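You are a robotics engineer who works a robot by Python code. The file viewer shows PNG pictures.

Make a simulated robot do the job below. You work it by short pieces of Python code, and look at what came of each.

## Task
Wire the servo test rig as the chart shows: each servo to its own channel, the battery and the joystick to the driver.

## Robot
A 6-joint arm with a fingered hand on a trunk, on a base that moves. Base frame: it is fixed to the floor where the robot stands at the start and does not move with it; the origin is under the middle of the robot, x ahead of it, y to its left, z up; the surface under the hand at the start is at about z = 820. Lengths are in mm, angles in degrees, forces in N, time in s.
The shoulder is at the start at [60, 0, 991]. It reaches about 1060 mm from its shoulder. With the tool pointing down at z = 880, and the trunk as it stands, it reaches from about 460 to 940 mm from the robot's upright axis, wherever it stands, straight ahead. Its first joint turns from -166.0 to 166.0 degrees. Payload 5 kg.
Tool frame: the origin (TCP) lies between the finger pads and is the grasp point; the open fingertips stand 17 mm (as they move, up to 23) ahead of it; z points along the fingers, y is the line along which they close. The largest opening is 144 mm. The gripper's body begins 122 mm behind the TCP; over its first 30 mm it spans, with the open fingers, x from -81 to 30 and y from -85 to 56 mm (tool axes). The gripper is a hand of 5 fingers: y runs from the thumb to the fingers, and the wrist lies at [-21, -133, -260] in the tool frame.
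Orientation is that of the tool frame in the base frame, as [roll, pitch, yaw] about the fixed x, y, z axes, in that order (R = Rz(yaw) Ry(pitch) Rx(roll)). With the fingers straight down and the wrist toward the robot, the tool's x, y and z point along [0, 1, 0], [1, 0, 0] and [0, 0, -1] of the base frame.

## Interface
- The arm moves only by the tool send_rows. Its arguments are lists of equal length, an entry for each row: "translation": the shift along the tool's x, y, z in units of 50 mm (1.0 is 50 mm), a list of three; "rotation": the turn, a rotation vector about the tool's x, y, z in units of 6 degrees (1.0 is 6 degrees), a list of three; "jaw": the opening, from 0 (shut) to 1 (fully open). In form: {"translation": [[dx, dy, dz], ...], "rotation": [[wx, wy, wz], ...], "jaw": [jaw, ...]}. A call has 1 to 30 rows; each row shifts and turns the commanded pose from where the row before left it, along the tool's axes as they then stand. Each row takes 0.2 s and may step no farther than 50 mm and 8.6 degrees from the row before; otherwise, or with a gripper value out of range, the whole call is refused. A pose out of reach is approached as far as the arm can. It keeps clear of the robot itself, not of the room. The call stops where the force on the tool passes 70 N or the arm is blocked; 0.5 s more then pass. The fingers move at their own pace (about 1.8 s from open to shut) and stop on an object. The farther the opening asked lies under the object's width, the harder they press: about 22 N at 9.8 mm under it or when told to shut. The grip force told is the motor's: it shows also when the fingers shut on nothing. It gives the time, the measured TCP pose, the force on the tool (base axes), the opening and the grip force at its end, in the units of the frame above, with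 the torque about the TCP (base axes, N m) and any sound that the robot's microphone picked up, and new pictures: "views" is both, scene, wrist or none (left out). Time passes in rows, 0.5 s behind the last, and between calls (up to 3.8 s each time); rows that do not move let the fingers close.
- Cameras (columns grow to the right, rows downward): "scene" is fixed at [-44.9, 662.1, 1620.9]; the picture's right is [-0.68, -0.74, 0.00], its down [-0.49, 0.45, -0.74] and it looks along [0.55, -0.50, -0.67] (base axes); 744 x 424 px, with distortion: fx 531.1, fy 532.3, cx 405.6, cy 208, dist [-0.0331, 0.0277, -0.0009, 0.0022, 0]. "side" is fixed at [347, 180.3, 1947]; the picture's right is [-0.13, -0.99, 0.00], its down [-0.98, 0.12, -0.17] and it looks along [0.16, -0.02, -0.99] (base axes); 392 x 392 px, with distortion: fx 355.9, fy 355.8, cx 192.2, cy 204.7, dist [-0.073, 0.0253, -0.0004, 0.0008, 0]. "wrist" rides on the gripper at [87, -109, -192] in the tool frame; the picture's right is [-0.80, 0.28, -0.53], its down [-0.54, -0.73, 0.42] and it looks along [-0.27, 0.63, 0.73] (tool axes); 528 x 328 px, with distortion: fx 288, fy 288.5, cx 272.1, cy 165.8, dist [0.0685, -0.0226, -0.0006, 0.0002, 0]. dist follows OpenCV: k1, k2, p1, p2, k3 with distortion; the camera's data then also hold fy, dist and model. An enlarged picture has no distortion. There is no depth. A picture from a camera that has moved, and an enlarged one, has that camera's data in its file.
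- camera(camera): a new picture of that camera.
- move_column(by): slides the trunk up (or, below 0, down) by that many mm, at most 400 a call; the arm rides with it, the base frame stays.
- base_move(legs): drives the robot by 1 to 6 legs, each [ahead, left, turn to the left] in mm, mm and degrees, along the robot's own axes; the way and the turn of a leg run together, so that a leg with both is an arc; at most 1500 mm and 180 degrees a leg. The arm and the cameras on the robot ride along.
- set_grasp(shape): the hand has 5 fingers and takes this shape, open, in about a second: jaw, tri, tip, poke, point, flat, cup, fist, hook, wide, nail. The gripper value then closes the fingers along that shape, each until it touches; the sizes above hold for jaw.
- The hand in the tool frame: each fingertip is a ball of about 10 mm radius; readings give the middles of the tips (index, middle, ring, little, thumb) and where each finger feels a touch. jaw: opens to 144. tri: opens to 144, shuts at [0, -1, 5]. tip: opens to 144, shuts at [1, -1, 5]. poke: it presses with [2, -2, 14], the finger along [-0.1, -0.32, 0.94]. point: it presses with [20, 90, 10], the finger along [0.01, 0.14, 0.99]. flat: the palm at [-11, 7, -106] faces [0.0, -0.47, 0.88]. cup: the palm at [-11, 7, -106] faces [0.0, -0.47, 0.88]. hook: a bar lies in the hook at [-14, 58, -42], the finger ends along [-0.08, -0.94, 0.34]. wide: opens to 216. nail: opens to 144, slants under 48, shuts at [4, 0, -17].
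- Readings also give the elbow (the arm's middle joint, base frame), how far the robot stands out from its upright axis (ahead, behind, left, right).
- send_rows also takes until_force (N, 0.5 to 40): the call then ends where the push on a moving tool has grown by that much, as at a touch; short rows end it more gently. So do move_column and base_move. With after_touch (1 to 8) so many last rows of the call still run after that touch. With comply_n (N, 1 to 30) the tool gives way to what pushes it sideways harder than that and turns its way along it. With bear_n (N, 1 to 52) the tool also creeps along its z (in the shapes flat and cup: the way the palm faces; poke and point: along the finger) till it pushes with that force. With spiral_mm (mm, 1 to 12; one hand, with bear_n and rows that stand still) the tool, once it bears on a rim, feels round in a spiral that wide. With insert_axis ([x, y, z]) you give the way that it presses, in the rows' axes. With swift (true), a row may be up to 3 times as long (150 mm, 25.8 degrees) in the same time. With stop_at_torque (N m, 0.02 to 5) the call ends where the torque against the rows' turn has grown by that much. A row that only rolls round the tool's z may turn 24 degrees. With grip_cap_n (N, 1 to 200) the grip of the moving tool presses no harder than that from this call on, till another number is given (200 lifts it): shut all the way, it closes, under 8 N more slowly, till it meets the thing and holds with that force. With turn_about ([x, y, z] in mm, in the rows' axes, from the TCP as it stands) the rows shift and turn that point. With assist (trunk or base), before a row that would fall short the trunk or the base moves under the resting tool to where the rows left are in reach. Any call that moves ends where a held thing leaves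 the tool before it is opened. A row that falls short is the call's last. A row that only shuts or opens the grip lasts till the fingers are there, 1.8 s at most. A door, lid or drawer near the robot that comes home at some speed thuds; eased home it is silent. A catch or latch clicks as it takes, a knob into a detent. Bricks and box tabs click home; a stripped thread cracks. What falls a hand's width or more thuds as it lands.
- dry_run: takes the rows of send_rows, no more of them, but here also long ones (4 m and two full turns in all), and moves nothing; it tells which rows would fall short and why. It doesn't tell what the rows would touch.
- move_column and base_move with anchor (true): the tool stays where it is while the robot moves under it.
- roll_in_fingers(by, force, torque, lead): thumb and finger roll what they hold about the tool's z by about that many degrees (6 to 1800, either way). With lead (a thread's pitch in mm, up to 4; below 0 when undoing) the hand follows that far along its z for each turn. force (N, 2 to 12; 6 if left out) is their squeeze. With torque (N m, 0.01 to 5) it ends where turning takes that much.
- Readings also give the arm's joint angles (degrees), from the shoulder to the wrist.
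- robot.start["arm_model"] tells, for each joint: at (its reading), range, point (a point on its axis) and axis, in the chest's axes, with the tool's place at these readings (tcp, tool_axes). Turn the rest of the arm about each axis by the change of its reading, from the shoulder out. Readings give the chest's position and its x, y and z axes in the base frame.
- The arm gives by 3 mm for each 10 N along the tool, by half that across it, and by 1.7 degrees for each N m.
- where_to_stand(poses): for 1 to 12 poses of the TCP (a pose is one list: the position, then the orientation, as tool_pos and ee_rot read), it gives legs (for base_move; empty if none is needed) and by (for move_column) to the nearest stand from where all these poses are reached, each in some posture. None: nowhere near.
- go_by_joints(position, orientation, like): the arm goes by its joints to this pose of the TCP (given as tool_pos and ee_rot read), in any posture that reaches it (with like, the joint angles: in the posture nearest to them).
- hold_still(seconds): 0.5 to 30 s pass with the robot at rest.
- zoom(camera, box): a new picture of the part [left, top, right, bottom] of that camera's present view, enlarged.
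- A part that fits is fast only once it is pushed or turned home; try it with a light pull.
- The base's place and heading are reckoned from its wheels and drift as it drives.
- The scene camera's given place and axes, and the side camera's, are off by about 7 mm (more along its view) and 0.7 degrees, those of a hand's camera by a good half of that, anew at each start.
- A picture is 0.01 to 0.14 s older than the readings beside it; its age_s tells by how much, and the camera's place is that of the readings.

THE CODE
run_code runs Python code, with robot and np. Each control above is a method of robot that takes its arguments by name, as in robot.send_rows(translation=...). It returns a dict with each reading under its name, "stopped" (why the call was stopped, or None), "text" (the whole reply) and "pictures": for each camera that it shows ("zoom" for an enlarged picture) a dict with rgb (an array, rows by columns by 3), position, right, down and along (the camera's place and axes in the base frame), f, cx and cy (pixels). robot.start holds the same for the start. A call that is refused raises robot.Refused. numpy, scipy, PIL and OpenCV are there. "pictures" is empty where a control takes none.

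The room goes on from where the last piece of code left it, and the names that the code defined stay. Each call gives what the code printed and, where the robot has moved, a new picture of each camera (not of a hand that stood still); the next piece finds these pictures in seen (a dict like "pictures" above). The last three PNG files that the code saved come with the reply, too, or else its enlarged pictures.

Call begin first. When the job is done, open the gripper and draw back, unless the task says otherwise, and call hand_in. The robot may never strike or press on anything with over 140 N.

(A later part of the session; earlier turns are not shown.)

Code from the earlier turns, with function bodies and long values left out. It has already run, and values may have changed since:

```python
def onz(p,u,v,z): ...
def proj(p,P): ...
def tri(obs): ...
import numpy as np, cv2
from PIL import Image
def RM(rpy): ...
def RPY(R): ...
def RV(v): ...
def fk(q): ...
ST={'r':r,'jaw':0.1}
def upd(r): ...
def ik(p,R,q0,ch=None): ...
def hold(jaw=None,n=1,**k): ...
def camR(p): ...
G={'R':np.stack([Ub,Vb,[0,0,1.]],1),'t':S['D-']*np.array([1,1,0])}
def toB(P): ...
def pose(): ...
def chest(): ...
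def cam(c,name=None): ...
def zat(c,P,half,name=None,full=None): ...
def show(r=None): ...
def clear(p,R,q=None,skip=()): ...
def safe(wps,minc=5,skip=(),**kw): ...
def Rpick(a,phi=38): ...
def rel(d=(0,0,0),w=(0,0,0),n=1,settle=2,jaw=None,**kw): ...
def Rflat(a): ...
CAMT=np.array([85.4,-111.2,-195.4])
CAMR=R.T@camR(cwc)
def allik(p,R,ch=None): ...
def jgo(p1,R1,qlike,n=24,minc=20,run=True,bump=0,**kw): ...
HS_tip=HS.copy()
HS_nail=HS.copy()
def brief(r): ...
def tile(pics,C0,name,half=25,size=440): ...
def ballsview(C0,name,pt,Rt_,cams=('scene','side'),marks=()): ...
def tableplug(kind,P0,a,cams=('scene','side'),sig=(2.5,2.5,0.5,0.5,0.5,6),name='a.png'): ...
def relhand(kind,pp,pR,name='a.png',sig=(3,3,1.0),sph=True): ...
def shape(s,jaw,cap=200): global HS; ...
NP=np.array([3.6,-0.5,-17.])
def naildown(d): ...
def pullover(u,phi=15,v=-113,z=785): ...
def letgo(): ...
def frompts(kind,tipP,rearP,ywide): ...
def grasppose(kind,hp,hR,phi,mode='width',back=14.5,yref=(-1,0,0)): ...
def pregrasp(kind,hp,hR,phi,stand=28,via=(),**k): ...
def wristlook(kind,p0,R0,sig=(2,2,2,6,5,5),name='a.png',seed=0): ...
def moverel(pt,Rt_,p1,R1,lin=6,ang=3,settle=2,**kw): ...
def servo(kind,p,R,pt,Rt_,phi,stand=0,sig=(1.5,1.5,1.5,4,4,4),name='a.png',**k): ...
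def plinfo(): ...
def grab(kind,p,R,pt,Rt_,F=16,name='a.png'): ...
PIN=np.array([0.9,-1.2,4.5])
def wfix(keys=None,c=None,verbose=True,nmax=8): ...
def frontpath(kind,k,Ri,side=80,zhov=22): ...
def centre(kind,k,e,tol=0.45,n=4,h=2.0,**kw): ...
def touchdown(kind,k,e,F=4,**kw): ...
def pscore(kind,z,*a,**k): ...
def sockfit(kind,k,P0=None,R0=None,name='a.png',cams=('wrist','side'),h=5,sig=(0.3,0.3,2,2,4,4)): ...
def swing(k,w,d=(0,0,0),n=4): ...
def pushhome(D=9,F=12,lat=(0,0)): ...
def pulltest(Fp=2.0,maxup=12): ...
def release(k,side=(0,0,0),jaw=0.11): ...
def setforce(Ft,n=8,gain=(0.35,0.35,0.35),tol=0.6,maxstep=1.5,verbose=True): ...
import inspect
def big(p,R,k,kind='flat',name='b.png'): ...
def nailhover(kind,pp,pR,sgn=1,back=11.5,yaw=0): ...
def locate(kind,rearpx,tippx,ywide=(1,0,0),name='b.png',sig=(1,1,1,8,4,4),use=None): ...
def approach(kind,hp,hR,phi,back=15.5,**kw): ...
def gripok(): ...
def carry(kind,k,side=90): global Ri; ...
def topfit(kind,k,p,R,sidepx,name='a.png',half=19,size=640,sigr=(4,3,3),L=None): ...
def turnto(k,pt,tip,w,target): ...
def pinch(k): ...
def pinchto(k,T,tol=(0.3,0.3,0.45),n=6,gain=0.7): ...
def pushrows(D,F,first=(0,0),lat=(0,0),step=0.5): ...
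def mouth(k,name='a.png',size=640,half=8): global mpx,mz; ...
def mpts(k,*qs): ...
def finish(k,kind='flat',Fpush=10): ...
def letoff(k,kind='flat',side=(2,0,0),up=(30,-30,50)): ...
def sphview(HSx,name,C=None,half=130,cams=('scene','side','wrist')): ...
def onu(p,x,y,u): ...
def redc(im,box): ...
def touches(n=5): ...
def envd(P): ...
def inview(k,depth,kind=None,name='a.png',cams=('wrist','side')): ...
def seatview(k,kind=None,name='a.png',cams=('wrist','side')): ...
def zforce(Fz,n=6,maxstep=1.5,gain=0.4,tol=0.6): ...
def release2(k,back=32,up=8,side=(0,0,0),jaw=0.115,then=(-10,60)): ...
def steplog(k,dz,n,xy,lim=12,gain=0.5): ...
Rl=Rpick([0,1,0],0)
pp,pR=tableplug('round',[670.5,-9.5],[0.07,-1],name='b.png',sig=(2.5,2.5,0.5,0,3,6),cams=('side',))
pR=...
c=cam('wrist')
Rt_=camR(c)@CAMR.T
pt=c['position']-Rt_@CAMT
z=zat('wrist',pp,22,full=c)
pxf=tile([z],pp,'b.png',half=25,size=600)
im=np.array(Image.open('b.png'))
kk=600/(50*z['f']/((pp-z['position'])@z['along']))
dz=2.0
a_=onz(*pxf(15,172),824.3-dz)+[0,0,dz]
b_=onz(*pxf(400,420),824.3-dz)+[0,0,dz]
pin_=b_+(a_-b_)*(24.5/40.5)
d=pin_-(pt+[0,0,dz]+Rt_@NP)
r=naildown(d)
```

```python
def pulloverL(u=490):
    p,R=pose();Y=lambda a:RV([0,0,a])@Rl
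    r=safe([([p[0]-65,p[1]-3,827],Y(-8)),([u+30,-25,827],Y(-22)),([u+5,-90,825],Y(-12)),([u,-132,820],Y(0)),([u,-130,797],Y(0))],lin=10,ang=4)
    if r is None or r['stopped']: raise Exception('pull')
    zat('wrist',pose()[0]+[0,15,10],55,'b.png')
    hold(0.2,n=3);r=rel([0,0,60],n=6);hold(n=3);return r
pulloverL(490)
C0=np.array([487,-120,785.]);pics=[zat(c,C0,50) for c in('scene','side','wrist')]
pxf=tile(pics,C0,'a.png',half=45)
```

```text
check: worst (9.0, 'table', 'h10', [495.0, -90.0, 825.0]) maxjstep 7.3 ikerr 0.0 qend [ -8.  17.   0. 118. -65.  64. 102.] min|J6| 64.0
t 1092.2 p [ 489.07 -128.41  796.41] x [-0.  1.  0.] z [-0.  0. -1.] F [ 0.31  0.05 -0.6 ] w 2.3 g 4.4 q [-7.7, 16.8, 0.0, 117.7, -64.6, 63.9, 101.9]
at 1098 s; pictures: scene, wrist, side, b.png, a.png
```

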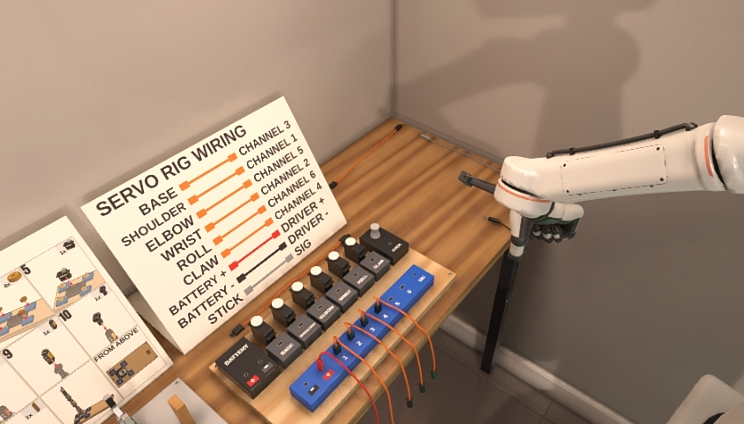

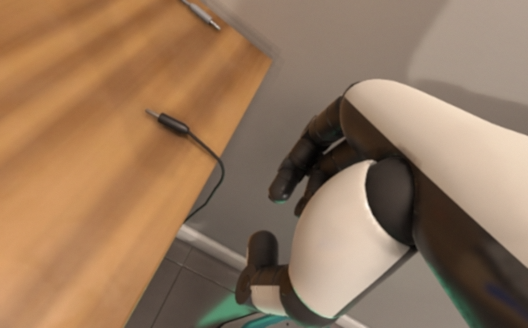

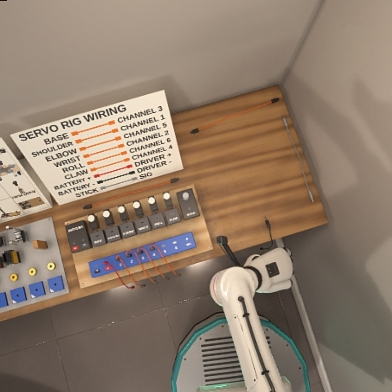

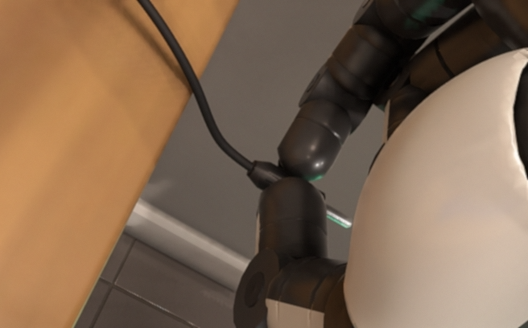

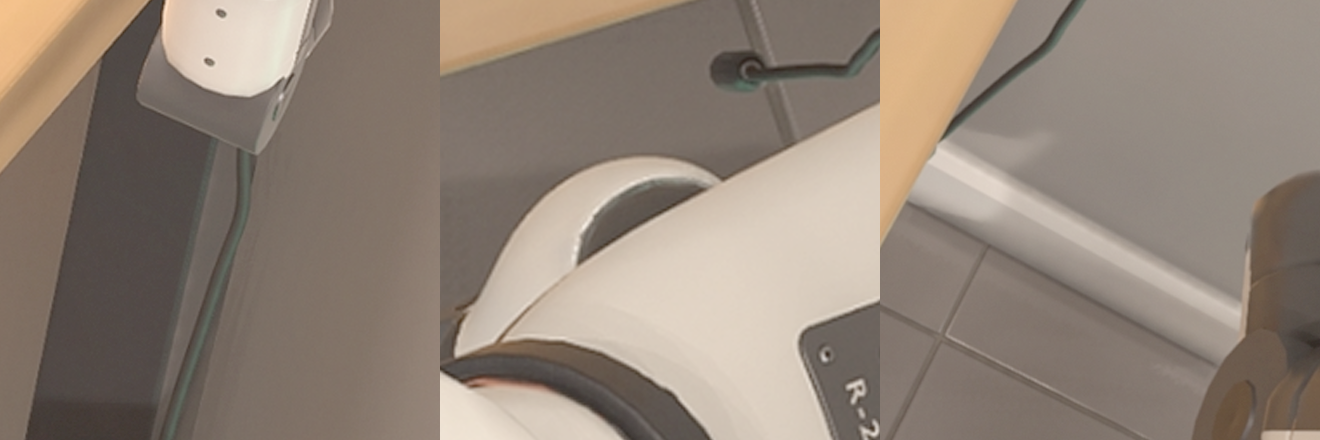

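```python
sd=cam('side');P0=onz(sd,268.5,222,824.3);print(P0)
pics=[zat(c,P0,45) for c in('scene','side','wrist')];pxf=tile(pics,P0,'a.png',half=40)
print(cam('wrist')['rgb'].shape, ST['r']['text'][:60])
```

```text
[552.57 -20.98 824.3 ]
(328, 528, 3) time_s: 1098.1
tool_pos: [327.3, -22.5, 858.3]
ee_rot: [-179
at 1098 s; pictures: a.png
```

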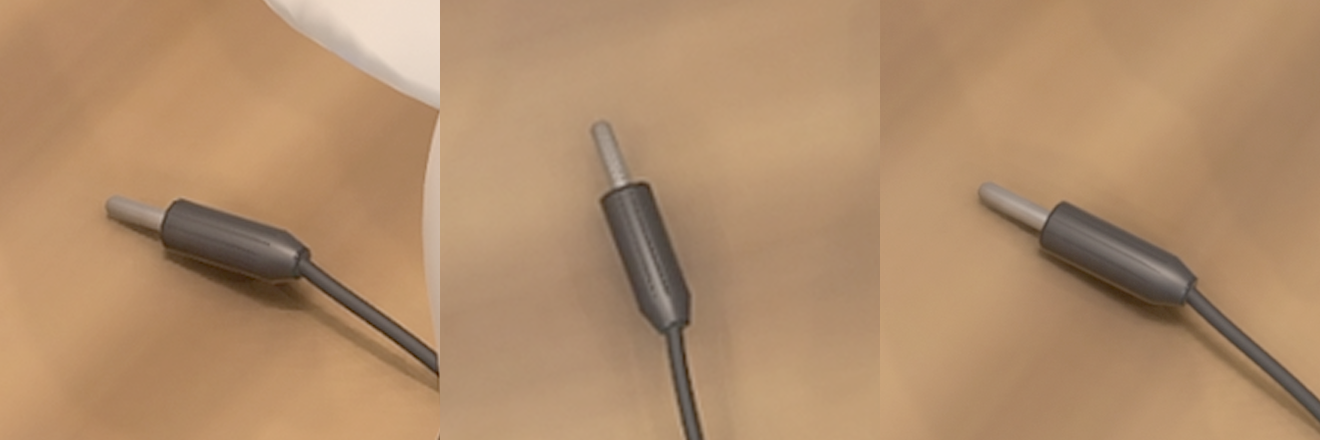

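```python
hp,hR=locate('round',[(303,262),(675,327)],[(108,206),(600,122)],name='a.png',sig=(1,1,1,0,3,3))
print(hp+14*hR[:,0],hp-10*hR[:,0],hp-26.5*hR[:,0])
sc=cam('scene');zat('scene',[520,-100,700],140,'b.png')
```

```text
(array([547.9 , -40.37, 828.75]), [0.04, 0.04]) (array([549.18,  -0.28, 818.21]), [0.14, 0.14]) 41.472340111714416
plug [548.7  -13.91 822.2 ] d [-0.05 -0.1   0.43] hand off [0.37 0.85 1.01] score 0.45 axis [ 0.04  0.97 -0.22] wide [ 1.   -0.04  0.01]
[549.25  -0.27 819.08] [548.31 -23.65 824.42] [547.66 -39.72 828.09]
at 1098 s; pictures: a.png, b.png
```

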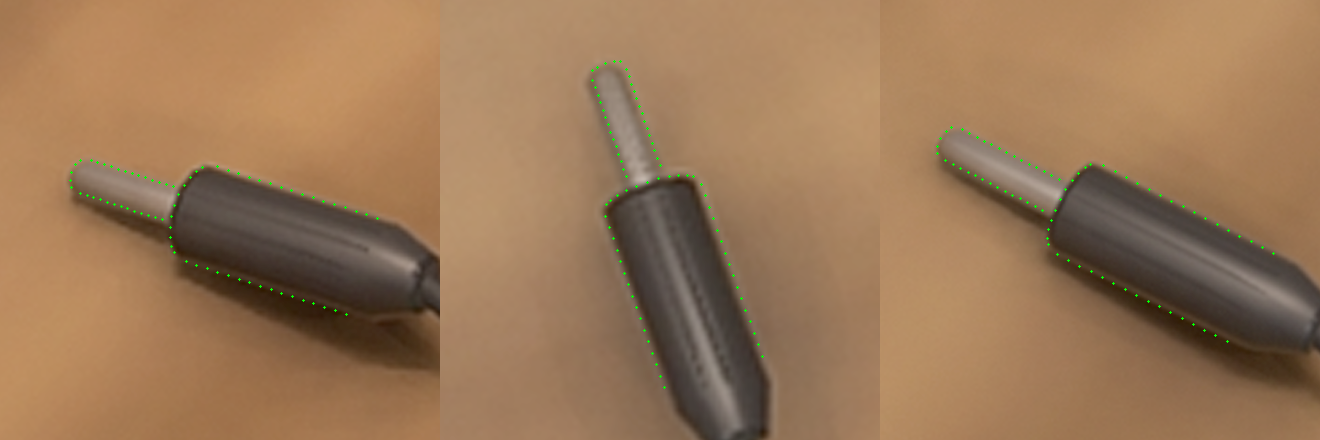

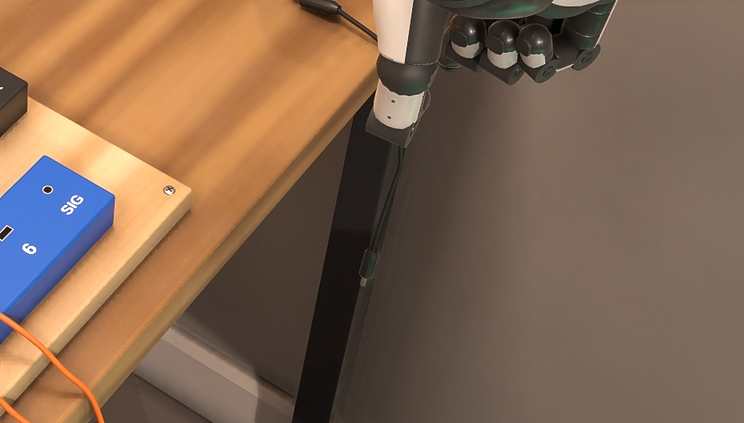

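```python
hold(0.145,n=1)
pp=hp.copy();pR=hR.copy()
d=nailhover('round',pp,pR,sgn=1,back=10)
if np.linalg.norm(d[:2])<6 and -14<d[2]<-3:
    r=naildown(d)
    zat('wrist',pose()[0]+[0,5,10],35,'b.png')
```

```text
check: worst (7.8, 'table', 'h10', [549.0, -27.0, 824.0]) maxjstep 5.1 ikerr 0.0 qend [ -2.  30.   0.  94. -63.  72.  88.] min|J6| 71.0
t 1102.0 p [550.05 -27.22 823.71] x [0.04 1.   0.  ] z [ 0.01 -0.   -1.  ] F [-0.41 -0.03  0.3 ] w 20.3 g 0.0 q [-2.4, 29.6, 0.0, 93.8, -63.4, 71.8, 88.3] 
plug [547.06 -14.52 823.91] d [-1.64 -0.61  1.72] hand off [0. 0. 0.] score 0.46 axis [ 0.03  0.97 -0.23] wide [ 1.   -0.03  0.01]
true tool [550.94 -27.01 821.23] minus reading [ 0.88  0.22 -2.48]
to go [-2.26 -0.25 -6.43]
z 812.8 p [546.49 -26.72] F [ 0.05 -0.31  0.6 ] w 21.5 g 0.1 touch [[9.2, 15.8, -6.0], None, None, None, None] | stopped in row 12: the force on the tool changed by as much as was asked; the commanded pose now lies on the row's line, as far along as the tool got | []
z 813.2 p [546.58 -27.34] F [ 0.21 -0.54  2.5 ] w 2.9 g 5.6 touch [[2.9, 2.8, -10.8], None, None, None, [3.7, -5.7, -12.2]] | None | ['mean force: [-0.33, -0.23, 2.72]']
z 827.8 p [547.65 -28.23] F [-0.29  0.66  0.8 ] w 2.6 g 5.0 touch [[2.0, 2.4, -9.9], None, None, None, [1.6, -5.8, -10.4]] | None | ['mean force: [-0.24, 0.05, 0.39]']
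at 1110 s; pictures: scene, wrist, side, a.png, b.png
```

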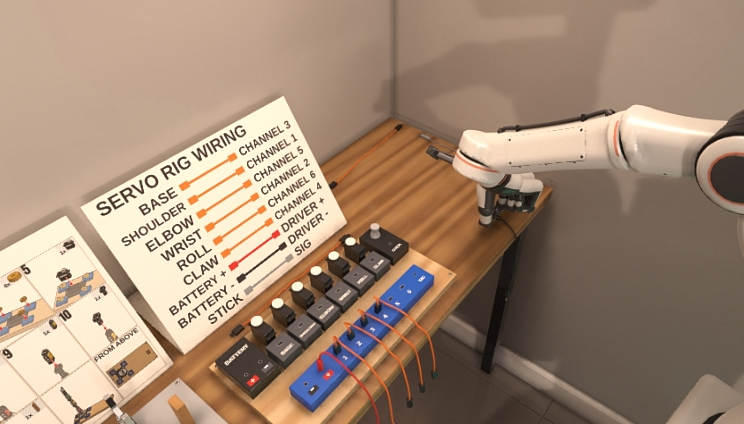

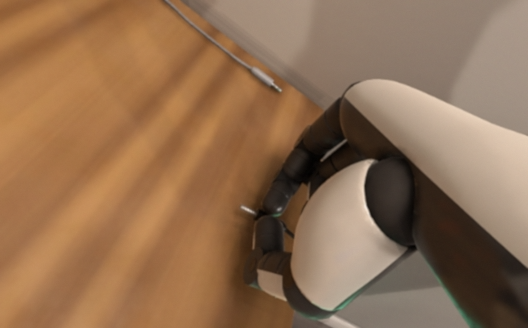

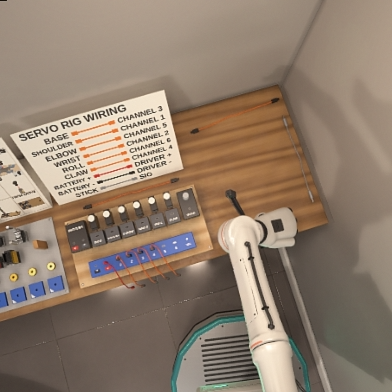

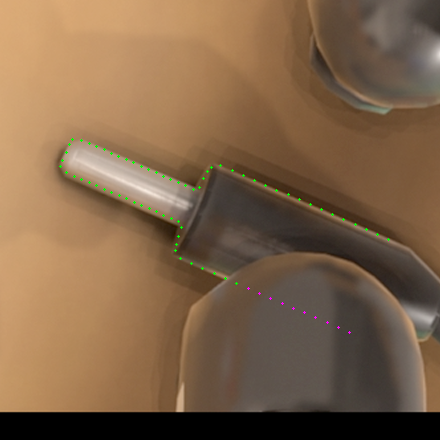

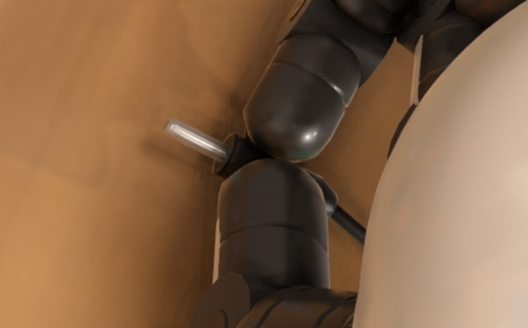

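```python
r=safe([([535,30,826],Rl),([520,98,825],Rl)],lin=8)
if r and not r['stopped']:
    hold(n=4)
    r=rel([0,0,-14],n=14,settle=0,until_force=2);brief(r)
    hold(0.08,n=3);hold(0.15,n=3);r=rel([0,0,30],n=6);hold(n=4)
    zat('scene',[520,-60,780],140,'b.png');zat('wrist',[520,100,824],60,'a.png')
```

```text
check: worst (9.0, 'table', 'h10', [520.0, 98.0, 825.0]) maxjstep 7.3 ikerr 0.0 qend [ -6.  49.   0.  62. -64.  84.  76.] min|J6| 73.0
t 1113.8 p [519.84  99.56 826.31] x [-0.  1. -0.] z [-0. -0. -1.] F [-0.61 -0.61  0.4 ] w 2.6 g 4.9 q [-5.9, 48.7, 0.0, 61.5, -63.6, 84.9, 74.9] 
z 813.5 p [519.08  98.68] F [-0.21 -0.06  1.4 ] w 2.5 g 4.9 touch [[1.7, 3.1, -10.0], None, None, None, [3.1, -5.5, -11.3]] | stopped in row 14: the force on the tool changed by as much as was asked; the commanded pose now lies on the row's line, as far along as the tool got | []
at 1124 s; pictures: scene, wrist, side, b.png, a.png
```

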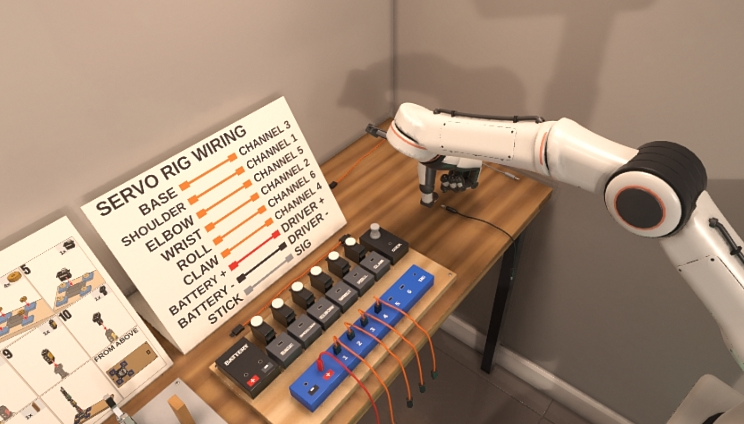

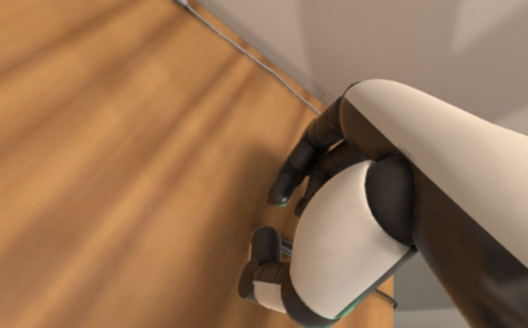

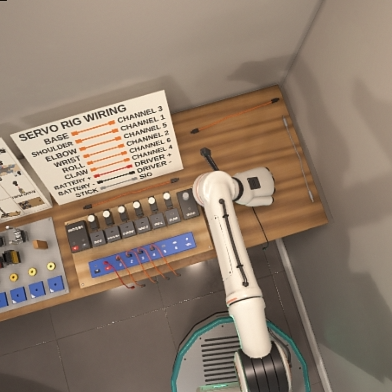

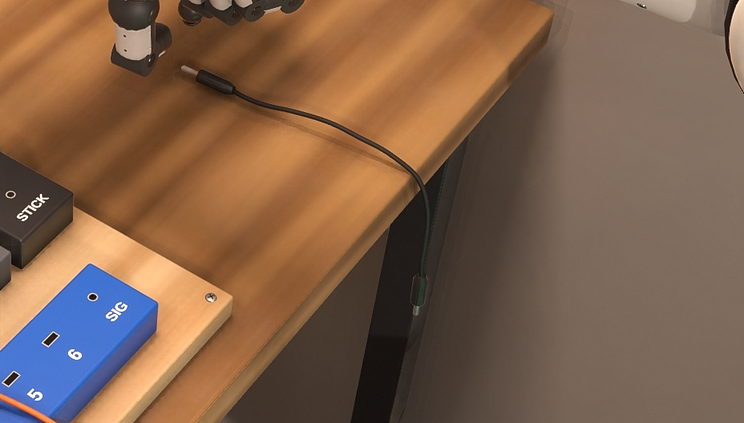

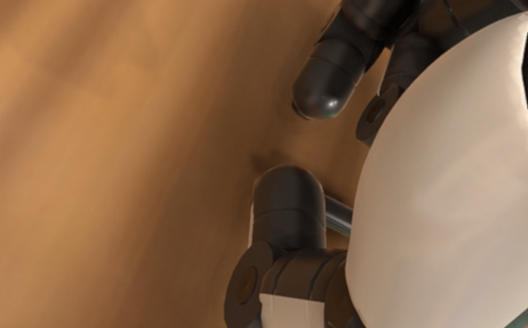

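```python
def farpos(P):
    z=zat('scene',P,35);g=cv2.cvtColor(z['rgb'],cv2.COLOR_RGB2GRAY);m=cv2.morphologyEx((g<55).astype('u1'),cv2.MORPH_OPEN,np.ones((21,21),'u1'))
    n,lab,st,ce=cv2.connectedComponentsWithStats(m);q=proj(z,P)[0];i=1+np.argmin(np.linalg.norm(ce[1:]-q,axis=1));return onz(z,*ce[i],824.3),z
sc=cam('scene');P0=onz(sc,452,210,824.3);a_,z0=farpos(P0)
rel([0,0,40],n=4);hold(n=4);b_,z1=farpos(P0);print(P0,a_,b_,ST['r']['time_s'] if 'time_s' in ST['r'] else '')
Image.fromarray(np.hstack([z0['rgb'],z1['rgb']])).save('a.png')
```

```text
[518.8   65.53 824.3 ] [515.31  68.76 824.3 ] [515.4   68.15 824.3 ] 1126.6
at 1127 s; pictures: scene, wrist, side, a.png
```

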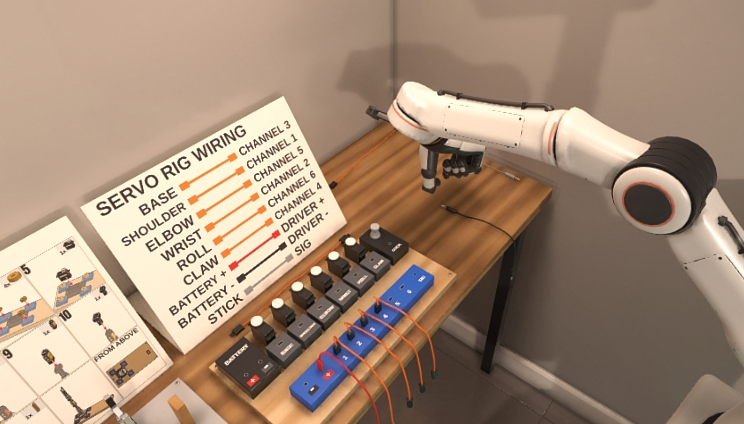

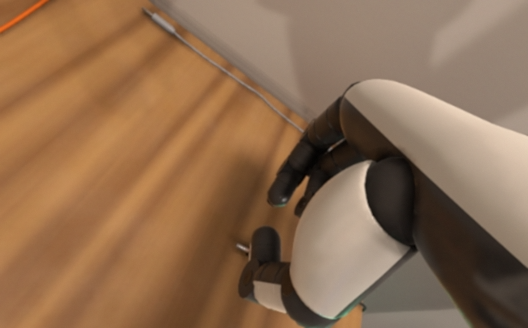

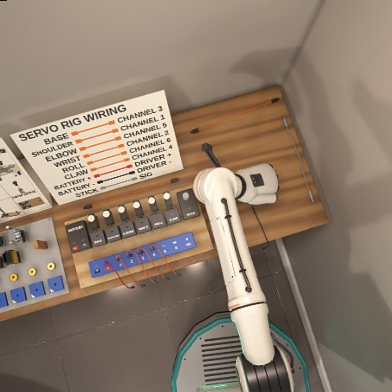

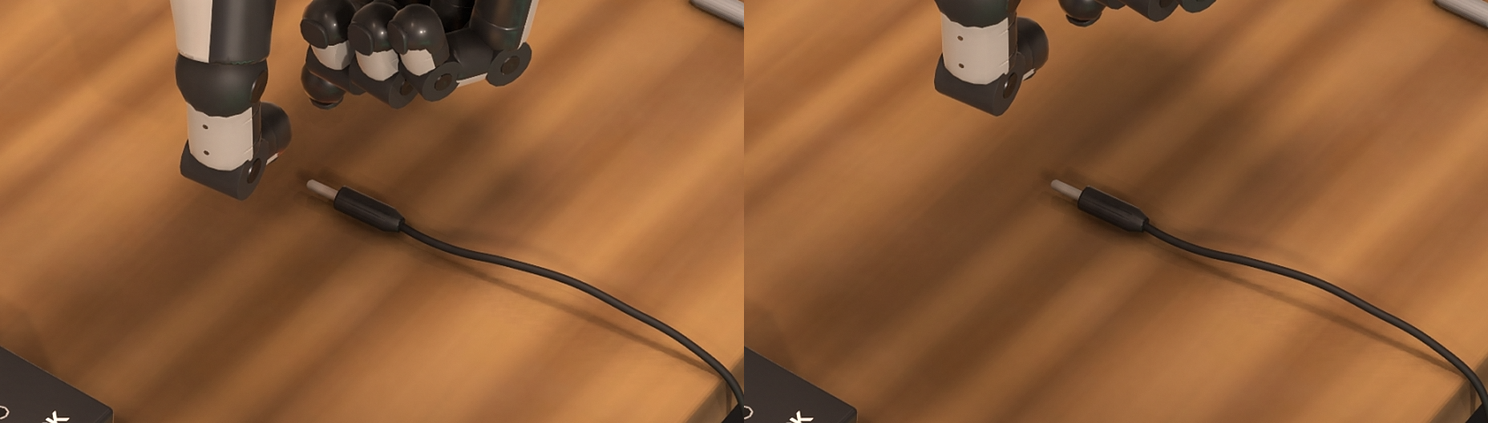

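```python
sd=cam('side');sc=cam('scene');C0,err=tri([(sc,516,268),(sd,263,247)]);print(C0,err)
pics=[zat(c,C0,45) for c in('scene','side')];pxf=tile(pics,C0,'a.png',half=40)
```

```text
[531.82 -98.48 731.99] [6.98, 6.98]
at 1127 s; pictures: a.png
```

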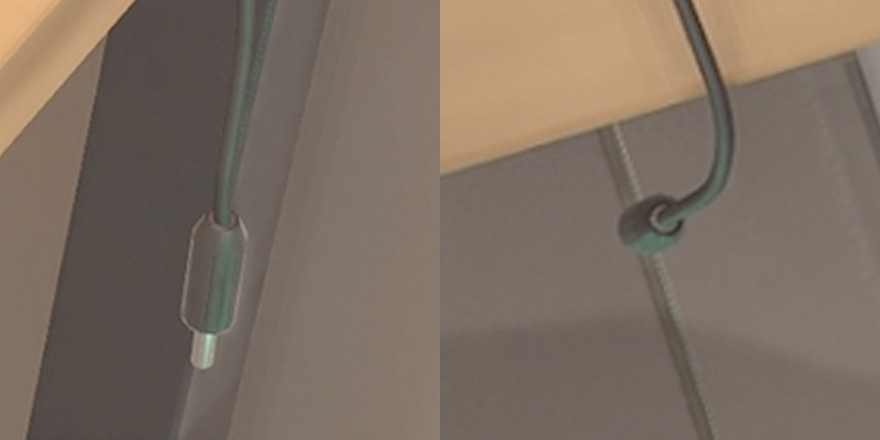

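```python
hp,hR=locate('round',[(224,221),(665,216)],[(202,364),(634,234)],name='b.png',sig=(1,1,1.5,0,4,4))
HS=HS_tip
for yaw in (0,-15,-30,-45):
    yr=RV([0,0,yaw])@np.array([-1.,0,0])
    for phi in (30,36):
        pg,Rg_=grasppose('round',hp,hR,phi,yref=yr,back=15.5);Q=allik(pg,Rg_);print(yaw,phi,Q,clear(pg,Rg_,Q[0] if Q else None)[:2])
HS=HS_nail
```

```text
(array([533.41, -98.36, 730.25]), [0.31, 0.31]) (array([ 534.48, -100.23,  690.42]), [0.04, 0.04]) 39.88734445580711
plug [533.29 -99.39 705.38] d [-0.81  0.18  0.98] hand off [-0.41  0.38  0.62] score 0.39 axis [-0.   -0.06 -1.  ] wide [ 1. -0. -0.]
0 30 [array([ 37.,  38.,   0., 119.,  58.,  78., 115.]), array([ 37.,  38.,   0., 119., -78., -78., -20.])] [(31.1, 'wallR', 'h37'), (31.6, 'table', 'h26')]
0 36 [array([ 36.,  36.,   0., 118.,  55.,  74., 126.]), array([ 36.,  36.,   0., 118., -84., -74., -12.])] [(21.9, 'table', 'h26'), (31.0, 'wallR', 'h37')]
-15 30 [array([ 34.,  33.,   0., 130.,  81.,  70., 111.]), array([ 34.,  33.,   0., 130., -61., -70., -31.])] [(22.4, 'table', 'h21'), (91.9, 'wallR', 'h37')]
-15 36 [array([ 33.,  30.,   0., 128.,  77.,  64., 123.]), array([ 33.,  30.,   0., 128., -68., -64., -22.])] [(14.5, 'table', 'h26'), (87.4, 'wallR', 'h37')]
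-30 30 [array([ 27.,  29.,   0., 138., 108.,  65., 104.]), array([ 27.,  29.,   0., 138., -36., -65., -41.])] [(11.0, 'table', 'h21'), (118.6, 'leg', 'h8')]
-30 36 [array([ 27.,  27.,   0., 136., 104.,  57., 117.]), array([ 27.,  27.,   0., 136., -45., -57., -33.])] [(4.7, 'table', 'h21'), (118.4, 'leg', 'h8')]
-45 30 [array([ 16.,  28.,   0., 143., 138.,  64.,  96.]), array([ 16.,  28.,   0., 143.,  -7., -64., -49.])] [(2.2, 'table', 'h21'), (98.5, 'board', 'h20')]
-45 36 [array([ 17.,  24.,   0., 141., 136.,  53., 108.]), array([ 17.,  24.,   0., 141., -16., -53., -44.])] [(-2.4, 'table', 'h26'), (96.5, 'board', 'h20')]
at 1127 s; pictures: b.png
```

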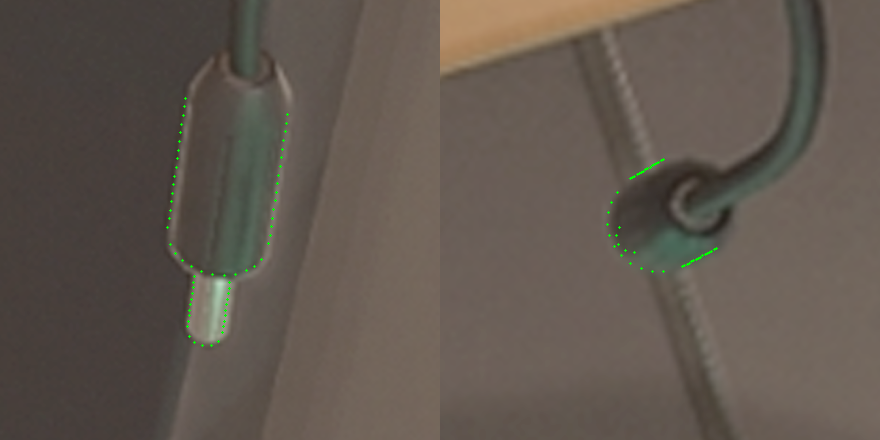

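```python
r=safe([([480,-20,1050],Rl)])
shape('tip',0.17)
yr=RV([0,0,-12])@np.array([-1.,0,0])
pg,Rg_=grasppose('round',hp,hR,34,yref=yr,back=15.5)
Pa=np.array([500,-170,1000.]);print(allik(Pa,Rg_))
r=jgo(Pa,Rg_,[30,-5,0,125,-70,-85,20])
def approach(kind,hp,hR,phi,back=15.5,last=0,**kw):
    pg,Rg_=pregrasp(kind,hp,hR,phi,back=back,**kw)
    if np.linalg.norm(pose()[0]-(pg-28*Rg_[:,2]))>8: raise Exception('not at pregrasp')
    kw.pop('via',None)
    p,R,pt,Rt_=wristlook(kind,hp,hR,sig=(2,2,2,1.5,1.5,1.5),name='c.png')
    p,R,pt,Rt_=servo(kind,p,R,pt,Rt_,phi,stand=12,sig=(1.2,1.2,1.2,1,1,1),name='c.png',back=back,**kw)
    p,R,pt,Rt_=servo(kind,p,R,pt,Rt_,phi,stand=last,sig=(1.0,1.0,1.0,1,1,1),name='a.png',back=back,**kw)
    return p,R,pt,Rt_
if isinstance(r,dict) and not r['stopped']:
    b_,z1=farpos(b_);print('far',b_)
    if abs(b_[1]-68)<2:
        p,R,pt,Rt_=approach('round',hp,hR,34,back=15.5,last=1.0,yref=yr,via=[([520,-170,790],Rg_)])
```

```text
check: worst (84.4, 'table', 'h10', [516.0, 84.0, 900.0]) maxjstep 3.6 ikerr 0.0 qend [ -9.  20.   0.  76. -69. 103.  61.] min|J6| 91.0
t 1129.3 p [ 479.81  -17.37 1050.71] x [0. 1. 0.] z [-0.  0. -1.] F [0.02 0.71 0.6 ] w 18.9 g 0.1 q [-9.1, 20.4, 0.0, 74.2, -69.3, 103.6, 59.8] 
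[array([ 38., -13.,   0., 133.,  45.,  80., 159.]), array([ 38., -13.,   0., 133., -89., -80.,  25.])]
q1 [ 38. -13.   0. 133. -89. -80.  25.] 0.0
clear (108.4, 'wallR', 'h37') J2min -24.0 J4max 141.0 min tool z-down 0.61
would fall short: row 14, 15, 16, 17, 18, 19 (row 14: the arm can't take that pose from this posture; short by 5.0 mm and 4.0 degrees; another posture of the arm reaches the last pose; with assist the robot looks for a place from which the rows are in reach)
at 1133 s; pictures: scene, wrist, side
```

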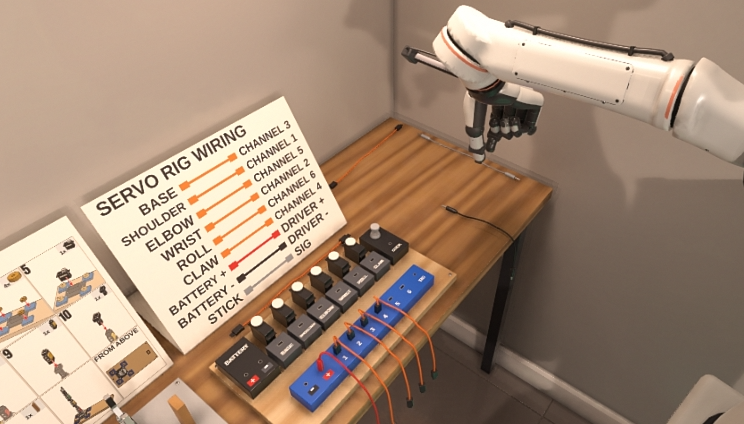

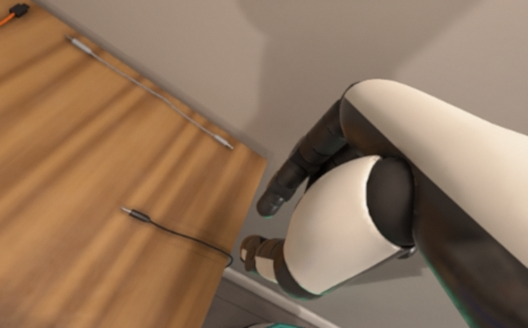

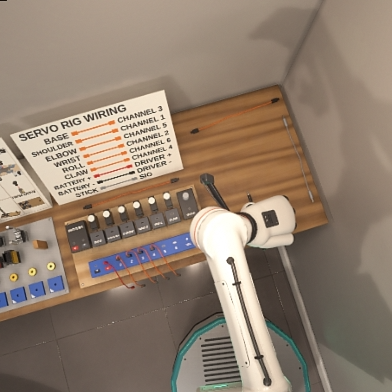

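```python
r=None
for Pa in ([470,-40,1060.],[470,0,1080.],[430,-20,1100.]):
    r=jgo(np.array(Pa),Rg_,[25,5,0,105,-85,-80,30])
    if isinstance(r,dict): break
if isinstance(r,dict) and not r['stopped']:
    p,R,pt,Rt_=approach('round',hp,hR,34,back=15.5,last=1.0,yref=yr,via=[([500,-160,950],Rg_),([520,-165,790],Rg_)])
    zat('scene',[520,-60,780],140,'b.png')
```

```text
q1 [ 22.  -3.   0. 114. -94. -67.  36.] 0.0
clear (138.4, 'wallR', 'h37') J2min -14.0 J4max 127.0 min tool z-down 0.61
would fall short: row 15, 16 (row 15: the arm can't take that pose from this posture; short by 1.0 mm and 4.0 degrees; another posture of the arm reaches the last pose; with assist the robot looks for a place from which the rows are in reach)
q1 [ 19.   1.   0. 106. -96. -66.  40.] 0.0
clear (138.4, 'wallR', 'h37') J2min -10.0 J4max 122.0 min tool z-down 0.61
would fall short: row 15, 16, 17, 18, 19, 20, 21 (row 15: the arm can't take that pose from this posture; short by 1.0 mm and 3.0 degrees; another posture of the arm reaches the last pose; with assist the robot looks for a place from which the rows are in reach)
q1 [ 16.  -5.   0. 110. -98. -63.  43.] 0.0
clear (178.4, 'wallR', 'h37') J2min -14.0 J4max 125.0 min tool z-down 0.61
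would fall short: row 16, 17, 18, 19, 20, 21 (row 16: the arm can't take that pose from this posture; short by 4.0 mm and 8.0 degrees; another posture of the arm reaches the last pose; with assist the robot looks for a place from which the rows are in reach)
at 1133 s; pictures: scene, wrist, side
```

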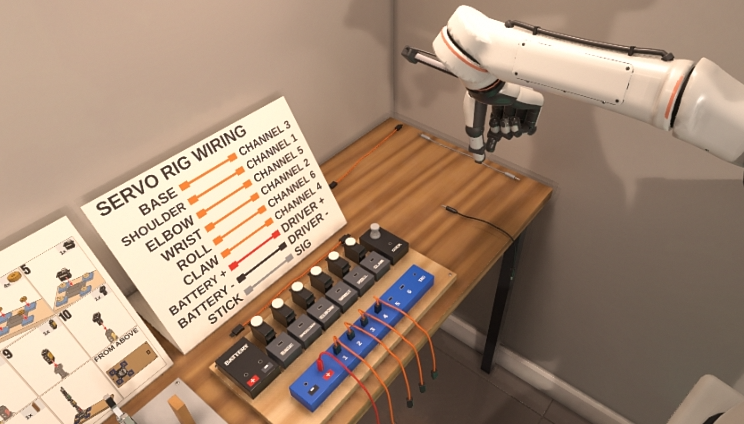

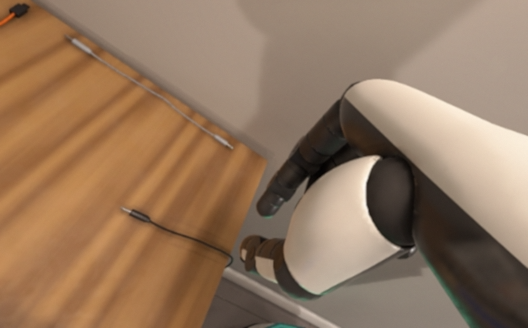

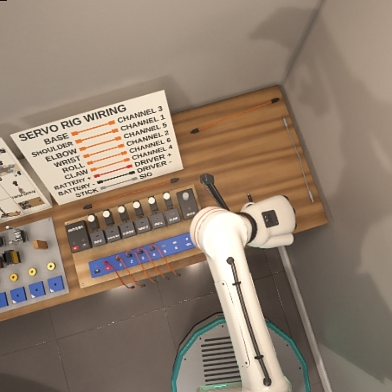

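```python
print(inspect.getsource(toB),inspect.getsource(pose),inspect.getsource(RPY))
def byjoints(p1,R1,qlike,minc=30,run=True):
    cp,cR=chest();q0=np.array(ST['r']['joint angles']);q1,e=ik(np.array(p1,float),R1,np.array(qlike,float));worst=(1e9,);tilt=0
    for t in np.linspace(0,1,21):
        q=q0+(q1-q0)*t;f=fk(q);c=clear(cR@f[0]+cp,cR@f[1],q)[0]
        if c[0]<worst[0]: worst=c+(round(t,2),)
    print('q1',q1.round(),'err',round(e,1),'worst',worst)
    if not run or worst[0]<minc or e>1: return None
    r=upd(robot.go_by_joints(position=[float(x) for x in np.ravel(toB(np.array(p1,float)))],orientation=[float(x) for x in RPY(G['R']@R1)],like=[float(x) for x in q1]));show(r);return r
r=byjoints([430,-20,1100.],Rg_,[25,5,0,105,-85,-80,30])
```

```text
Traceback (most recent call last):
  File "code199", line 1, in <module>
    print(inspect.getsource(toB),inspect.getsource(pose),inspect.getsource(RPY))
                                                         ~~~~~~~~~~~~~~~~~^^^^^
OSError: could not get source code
at 1133 s; pictures: none, as the robot has not moved
```

```python
p_,R_=pose();print(toB(p_),ST['r']['tool_pos'],RPY(G['R']@R_),ST['r']['ee_rot'])
def byjoints(p1,R1,qlike,minc=30,run=True):
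    cp,cR=chest();q0=np.array(ST['r']['joint angles']);q1,e=ik(np.array(p1,float),R1,np.array(qlike,float));worst=(1e9,);tilt=0
    for t in np.linspace(0,1,21):
        q=q0+(q1-q0)*t;f=fk(q);c=clear(cR@f[0]+cp,cR@f[1],q)[0]
        if c[0]<worst[0]: worst=c+(round(t,2),)
    print('q1',q1.round(),'err',round(e,1),'worst',worst)
    if not run or worst[0]<minc or e>1: return None
    r=upd(robot.go_by_joints(position=[float(x) for x in np.ravel(toB(np.array(p1,float)))],orientation=[float(x) for x in RPY(G['R']@R1)],like=[float(x) for x in q1]));show(r);return r
if np.allclose(np.ravel(toB(p_)),ST['r']['tool_pos'],atol=0.01) and np.allclose(RM(RPY(G['R']@R_)),RM(ST['r']['ee_rot']),atol=1e-3):
    r=byjoints([430,-20,1100.],Rg_,[25,5,0,105,-85,-80,30])
    if r and not r['stopped'] and ST['r']['joint angles'][5]<0:
        p,R,pt,Rt_=approach('round',hp,hR,34,back=15.5,last=1.0,yref=yr,via=[([500,-160,950],Rg_),([520,-165,790],Rg_)])
        zat('scene',[520,-60,780],140,'b.png')
```

```text
[ 438.1    6.3 1052.2] [438.1, 6.3, 1052.2] [-179.9   -0.1    9.6] [-179.9, -0.1, 9.6]
q1 [ 16.  -5.   0. 110. -98. -63.  43.] err 0.0 worst (116.9, 'wallR', 'h26', np.float64(0.35))
t 1138.8 p [ 429.46  -20.55 1099.71] x [-0.12 -0.59 -0.8 ] z [ 0.17  0.78 -0.61] F [ 0.05  0.3  -0.4 ] w 23.0 g 0.1 q [15.8, -5.0, 0.0, 110.1, -98.2, -63.4, 43.5] 
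grasp clearance [(19.3, 'table', 'h26'), (76.9, 'wallR', 'h37')]
check: worst (40.3, 'table', 'h21', [527.0, -123.0, 741.0]) maxjstep 4.6 ikerr 0.0 qend [ 36.  28.   0. 131. -71. -68. -22.] min|J6| 64.0
t 1146.5 p [ 528.84 -124.24  742.81] x [-0.12 -0.6  -0.79] z [ 0.17  0.78 -0.61] F [ 0.1  -0.02 -0.4 ] w 23.0 g 0.0 q [35.8, 27.5, 0.0, 130.6, -71.3, -68.4, -21.6] 
plug [531.22 -94.38 703.97] d [-2.07  5.01 -1.41] hand off [0. 0. 0.] score 0.47 axis [ 0.05 -0.04 -1.  ] wide [1.   0.   0.05]
plug [531.54 -92.41 703.74] d [-0.3   2.23 -0.19] hand off [0. 0. 0.] score 0.39 axis [ 0.02 -0.06 -1.  ] wide [ 1.   -0.    0.02]
== residual [-1.28  0.38 13.92] [-0.9   0.58  0.77]
plug [530.74 -91.99 702.93] d [0.33 0.82 0.17] hand off [0. 0. 0.] score 0.44 axis [ 0.03 -0.07 -1.  ] wide [1.   0.   0.03]
== residual [-0.72 -0.02  1.68] [ 0.45  0.3  -0.17]
at 1149 s; pictures: scene, wrist, side, c.png, a.png, b.png
```

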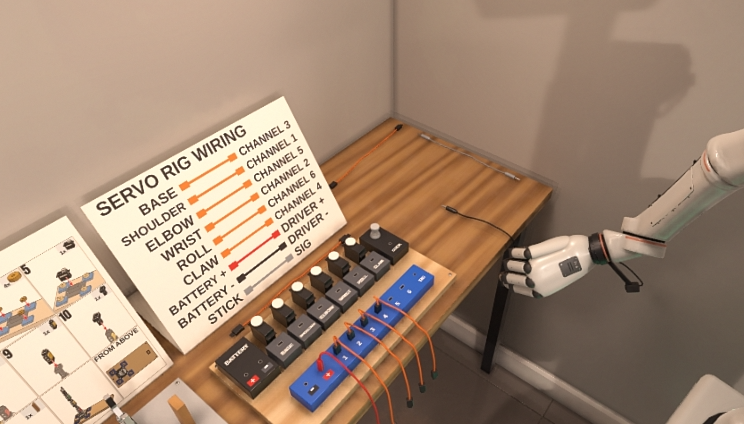

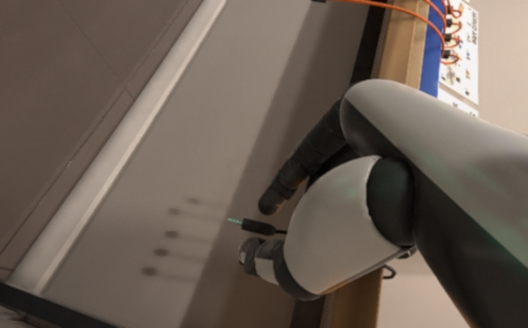

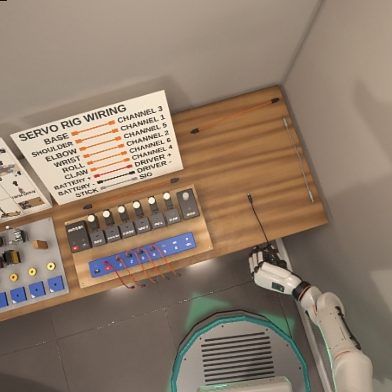

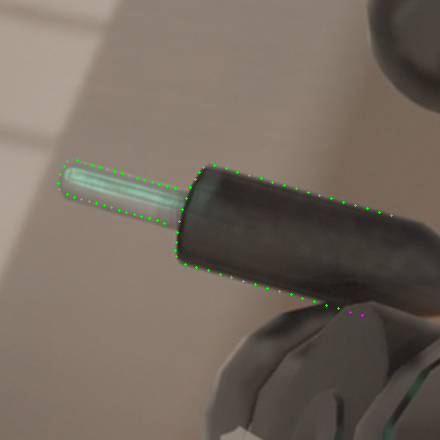

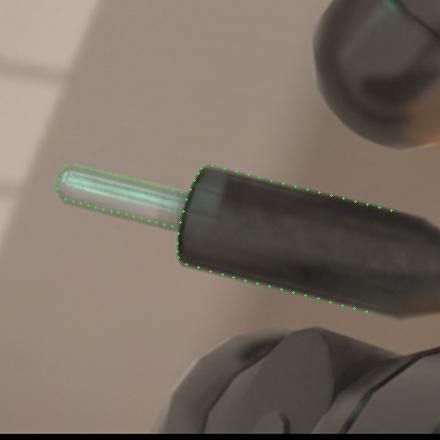

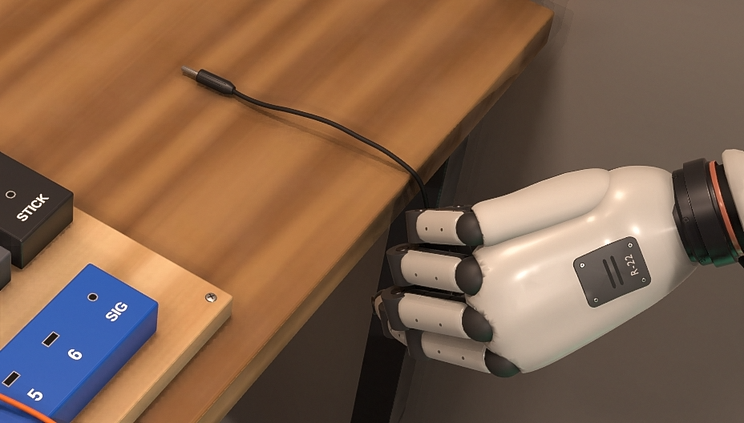

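```python
C=pose()[0]+pose()[1]@PIN
ballsview_src=inspect.getsource(ballsview);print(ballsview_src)
pics=[zat(c,C,40) for c in('side','scene')];pxf=tile(pics,C,'a.png',half=35,size=600)
im=np.array(Image.open('a.png'));pr,Rr=pose();T_=np.array(ST['r']['fingertips'])
for i,z in enumerate(pics):
    sc_=z['f']/((C-z['position'])@z['along']);kk=600/(70*sc_)
    f=lambda P:tuple(((proj(z,P)[0]-proj(z,C)[0])*kk+[300+600*i,300]).astype(int).tolist())
    for j in (0,4): cv2.circle(im,f(pr+Rr@T_[j]),int(10*sc_*kk),(0,255,0),1)
    cv2.drawMarker(im,f(hp-15.5*hR[:,0]),(255,255,0),cv2.MARKER_CROSS,10,1);cv2.drawMarker(im,f(hp-26.5*hR[:,0]),(255,0,0),cv2.MARKER_CROSS,10,1)
Image.fromarray(im).save('a.png');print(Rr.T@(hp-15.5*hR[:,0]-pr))
```

```text
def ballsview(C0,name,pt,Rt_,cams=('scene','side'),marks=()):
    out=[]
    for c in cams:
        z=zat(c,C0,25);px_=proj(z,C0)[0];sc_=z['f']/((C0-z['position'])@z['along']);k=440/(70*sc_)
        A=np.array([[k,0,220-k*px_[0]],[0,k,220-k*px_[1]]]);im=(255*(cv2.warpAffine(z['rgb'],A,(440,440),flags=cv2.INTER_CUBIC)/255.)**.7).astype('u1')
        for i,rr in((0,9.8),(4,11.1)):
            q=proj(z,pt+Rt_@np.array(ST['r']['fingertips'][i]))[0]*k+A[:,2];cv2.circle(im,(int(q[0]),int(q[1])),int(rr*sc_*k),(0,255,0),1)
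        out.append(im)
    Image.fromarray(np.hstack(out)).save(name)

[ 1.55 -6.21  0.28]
at 1149 s; pictures: a.png
```

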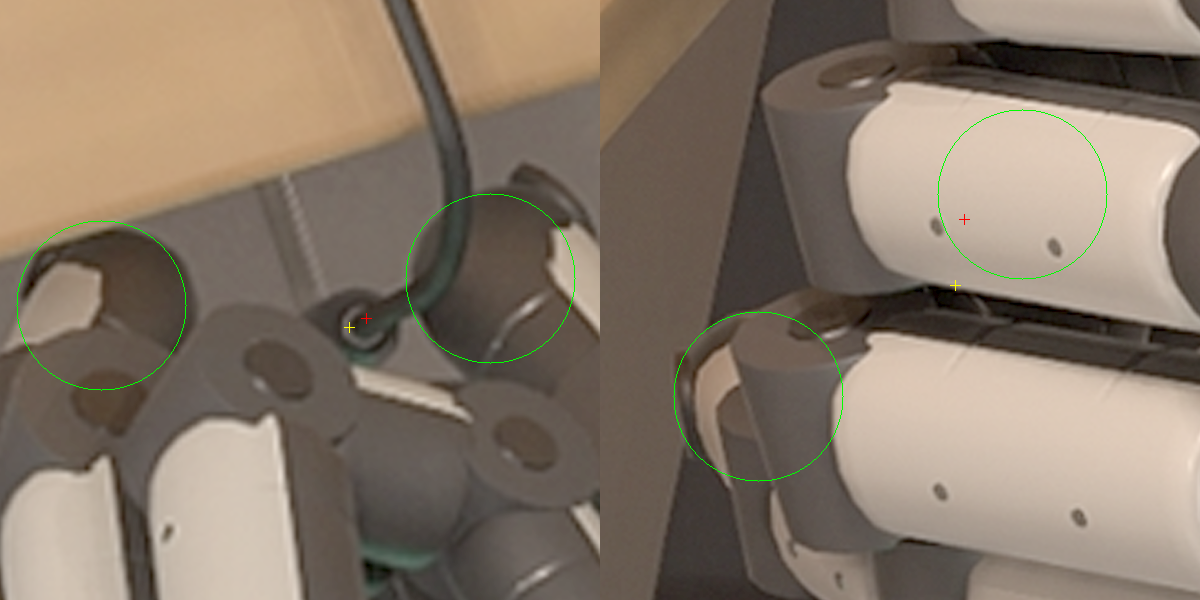

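```python
def topcheck(P,name='a.png',marks=(),size=560,half=33):
    C=pose()[0]+pose()[1]@PIN;z=zat('side',C,40);zw=zat('wrist',C+pose()[1]@np.array([6,0,4]),28)
    pxx=tile([z,zw],C,name,half=half,size=size);im=np.array(Image.open(name));pr,Rr=pose();T_=np.array(ST['r']['fingertips'])
    sc_=z['f']/((C-z['position'])@z['along']);kk=size/(2*half*sc_)
    f=lambda P:tuple(((proj(z,P)[0]-proj(z,C)[0])*kk+size/2).astype(int).tolist())
    for j in (0,4): cv2.circle(im,f(pr+Rr@T_[j]),int(10*sc_*kk),(0,255,0),1)
    cv2.line(im,f(pr+Rr@T_[0]),f(pr+Rr@T_[4]),(0,255,0),1)
    cv2.drawMarker(im,f(P),(255,255,0),cv2.MARKER_CROSS,10,1)
    for m in marks: cv2.drawMarker(im,f(m),(255,0,0),cv2.MARKER_CROSS,10,1)
    Image.fromarray(im).save(name);print('target in tool (reading)',Rr.T@(P-pr))
rel([2.8,-5.8,1.2],n=3)
topcheck(hp-15.5*hR[:,0],marks=[hp-26.5*hR[:,0]])
```

```text
target in tool (reading) [ 0.63 -0.43  5.6 ]
at 1150 s; pictures: scene, wrist, side, a.png
```

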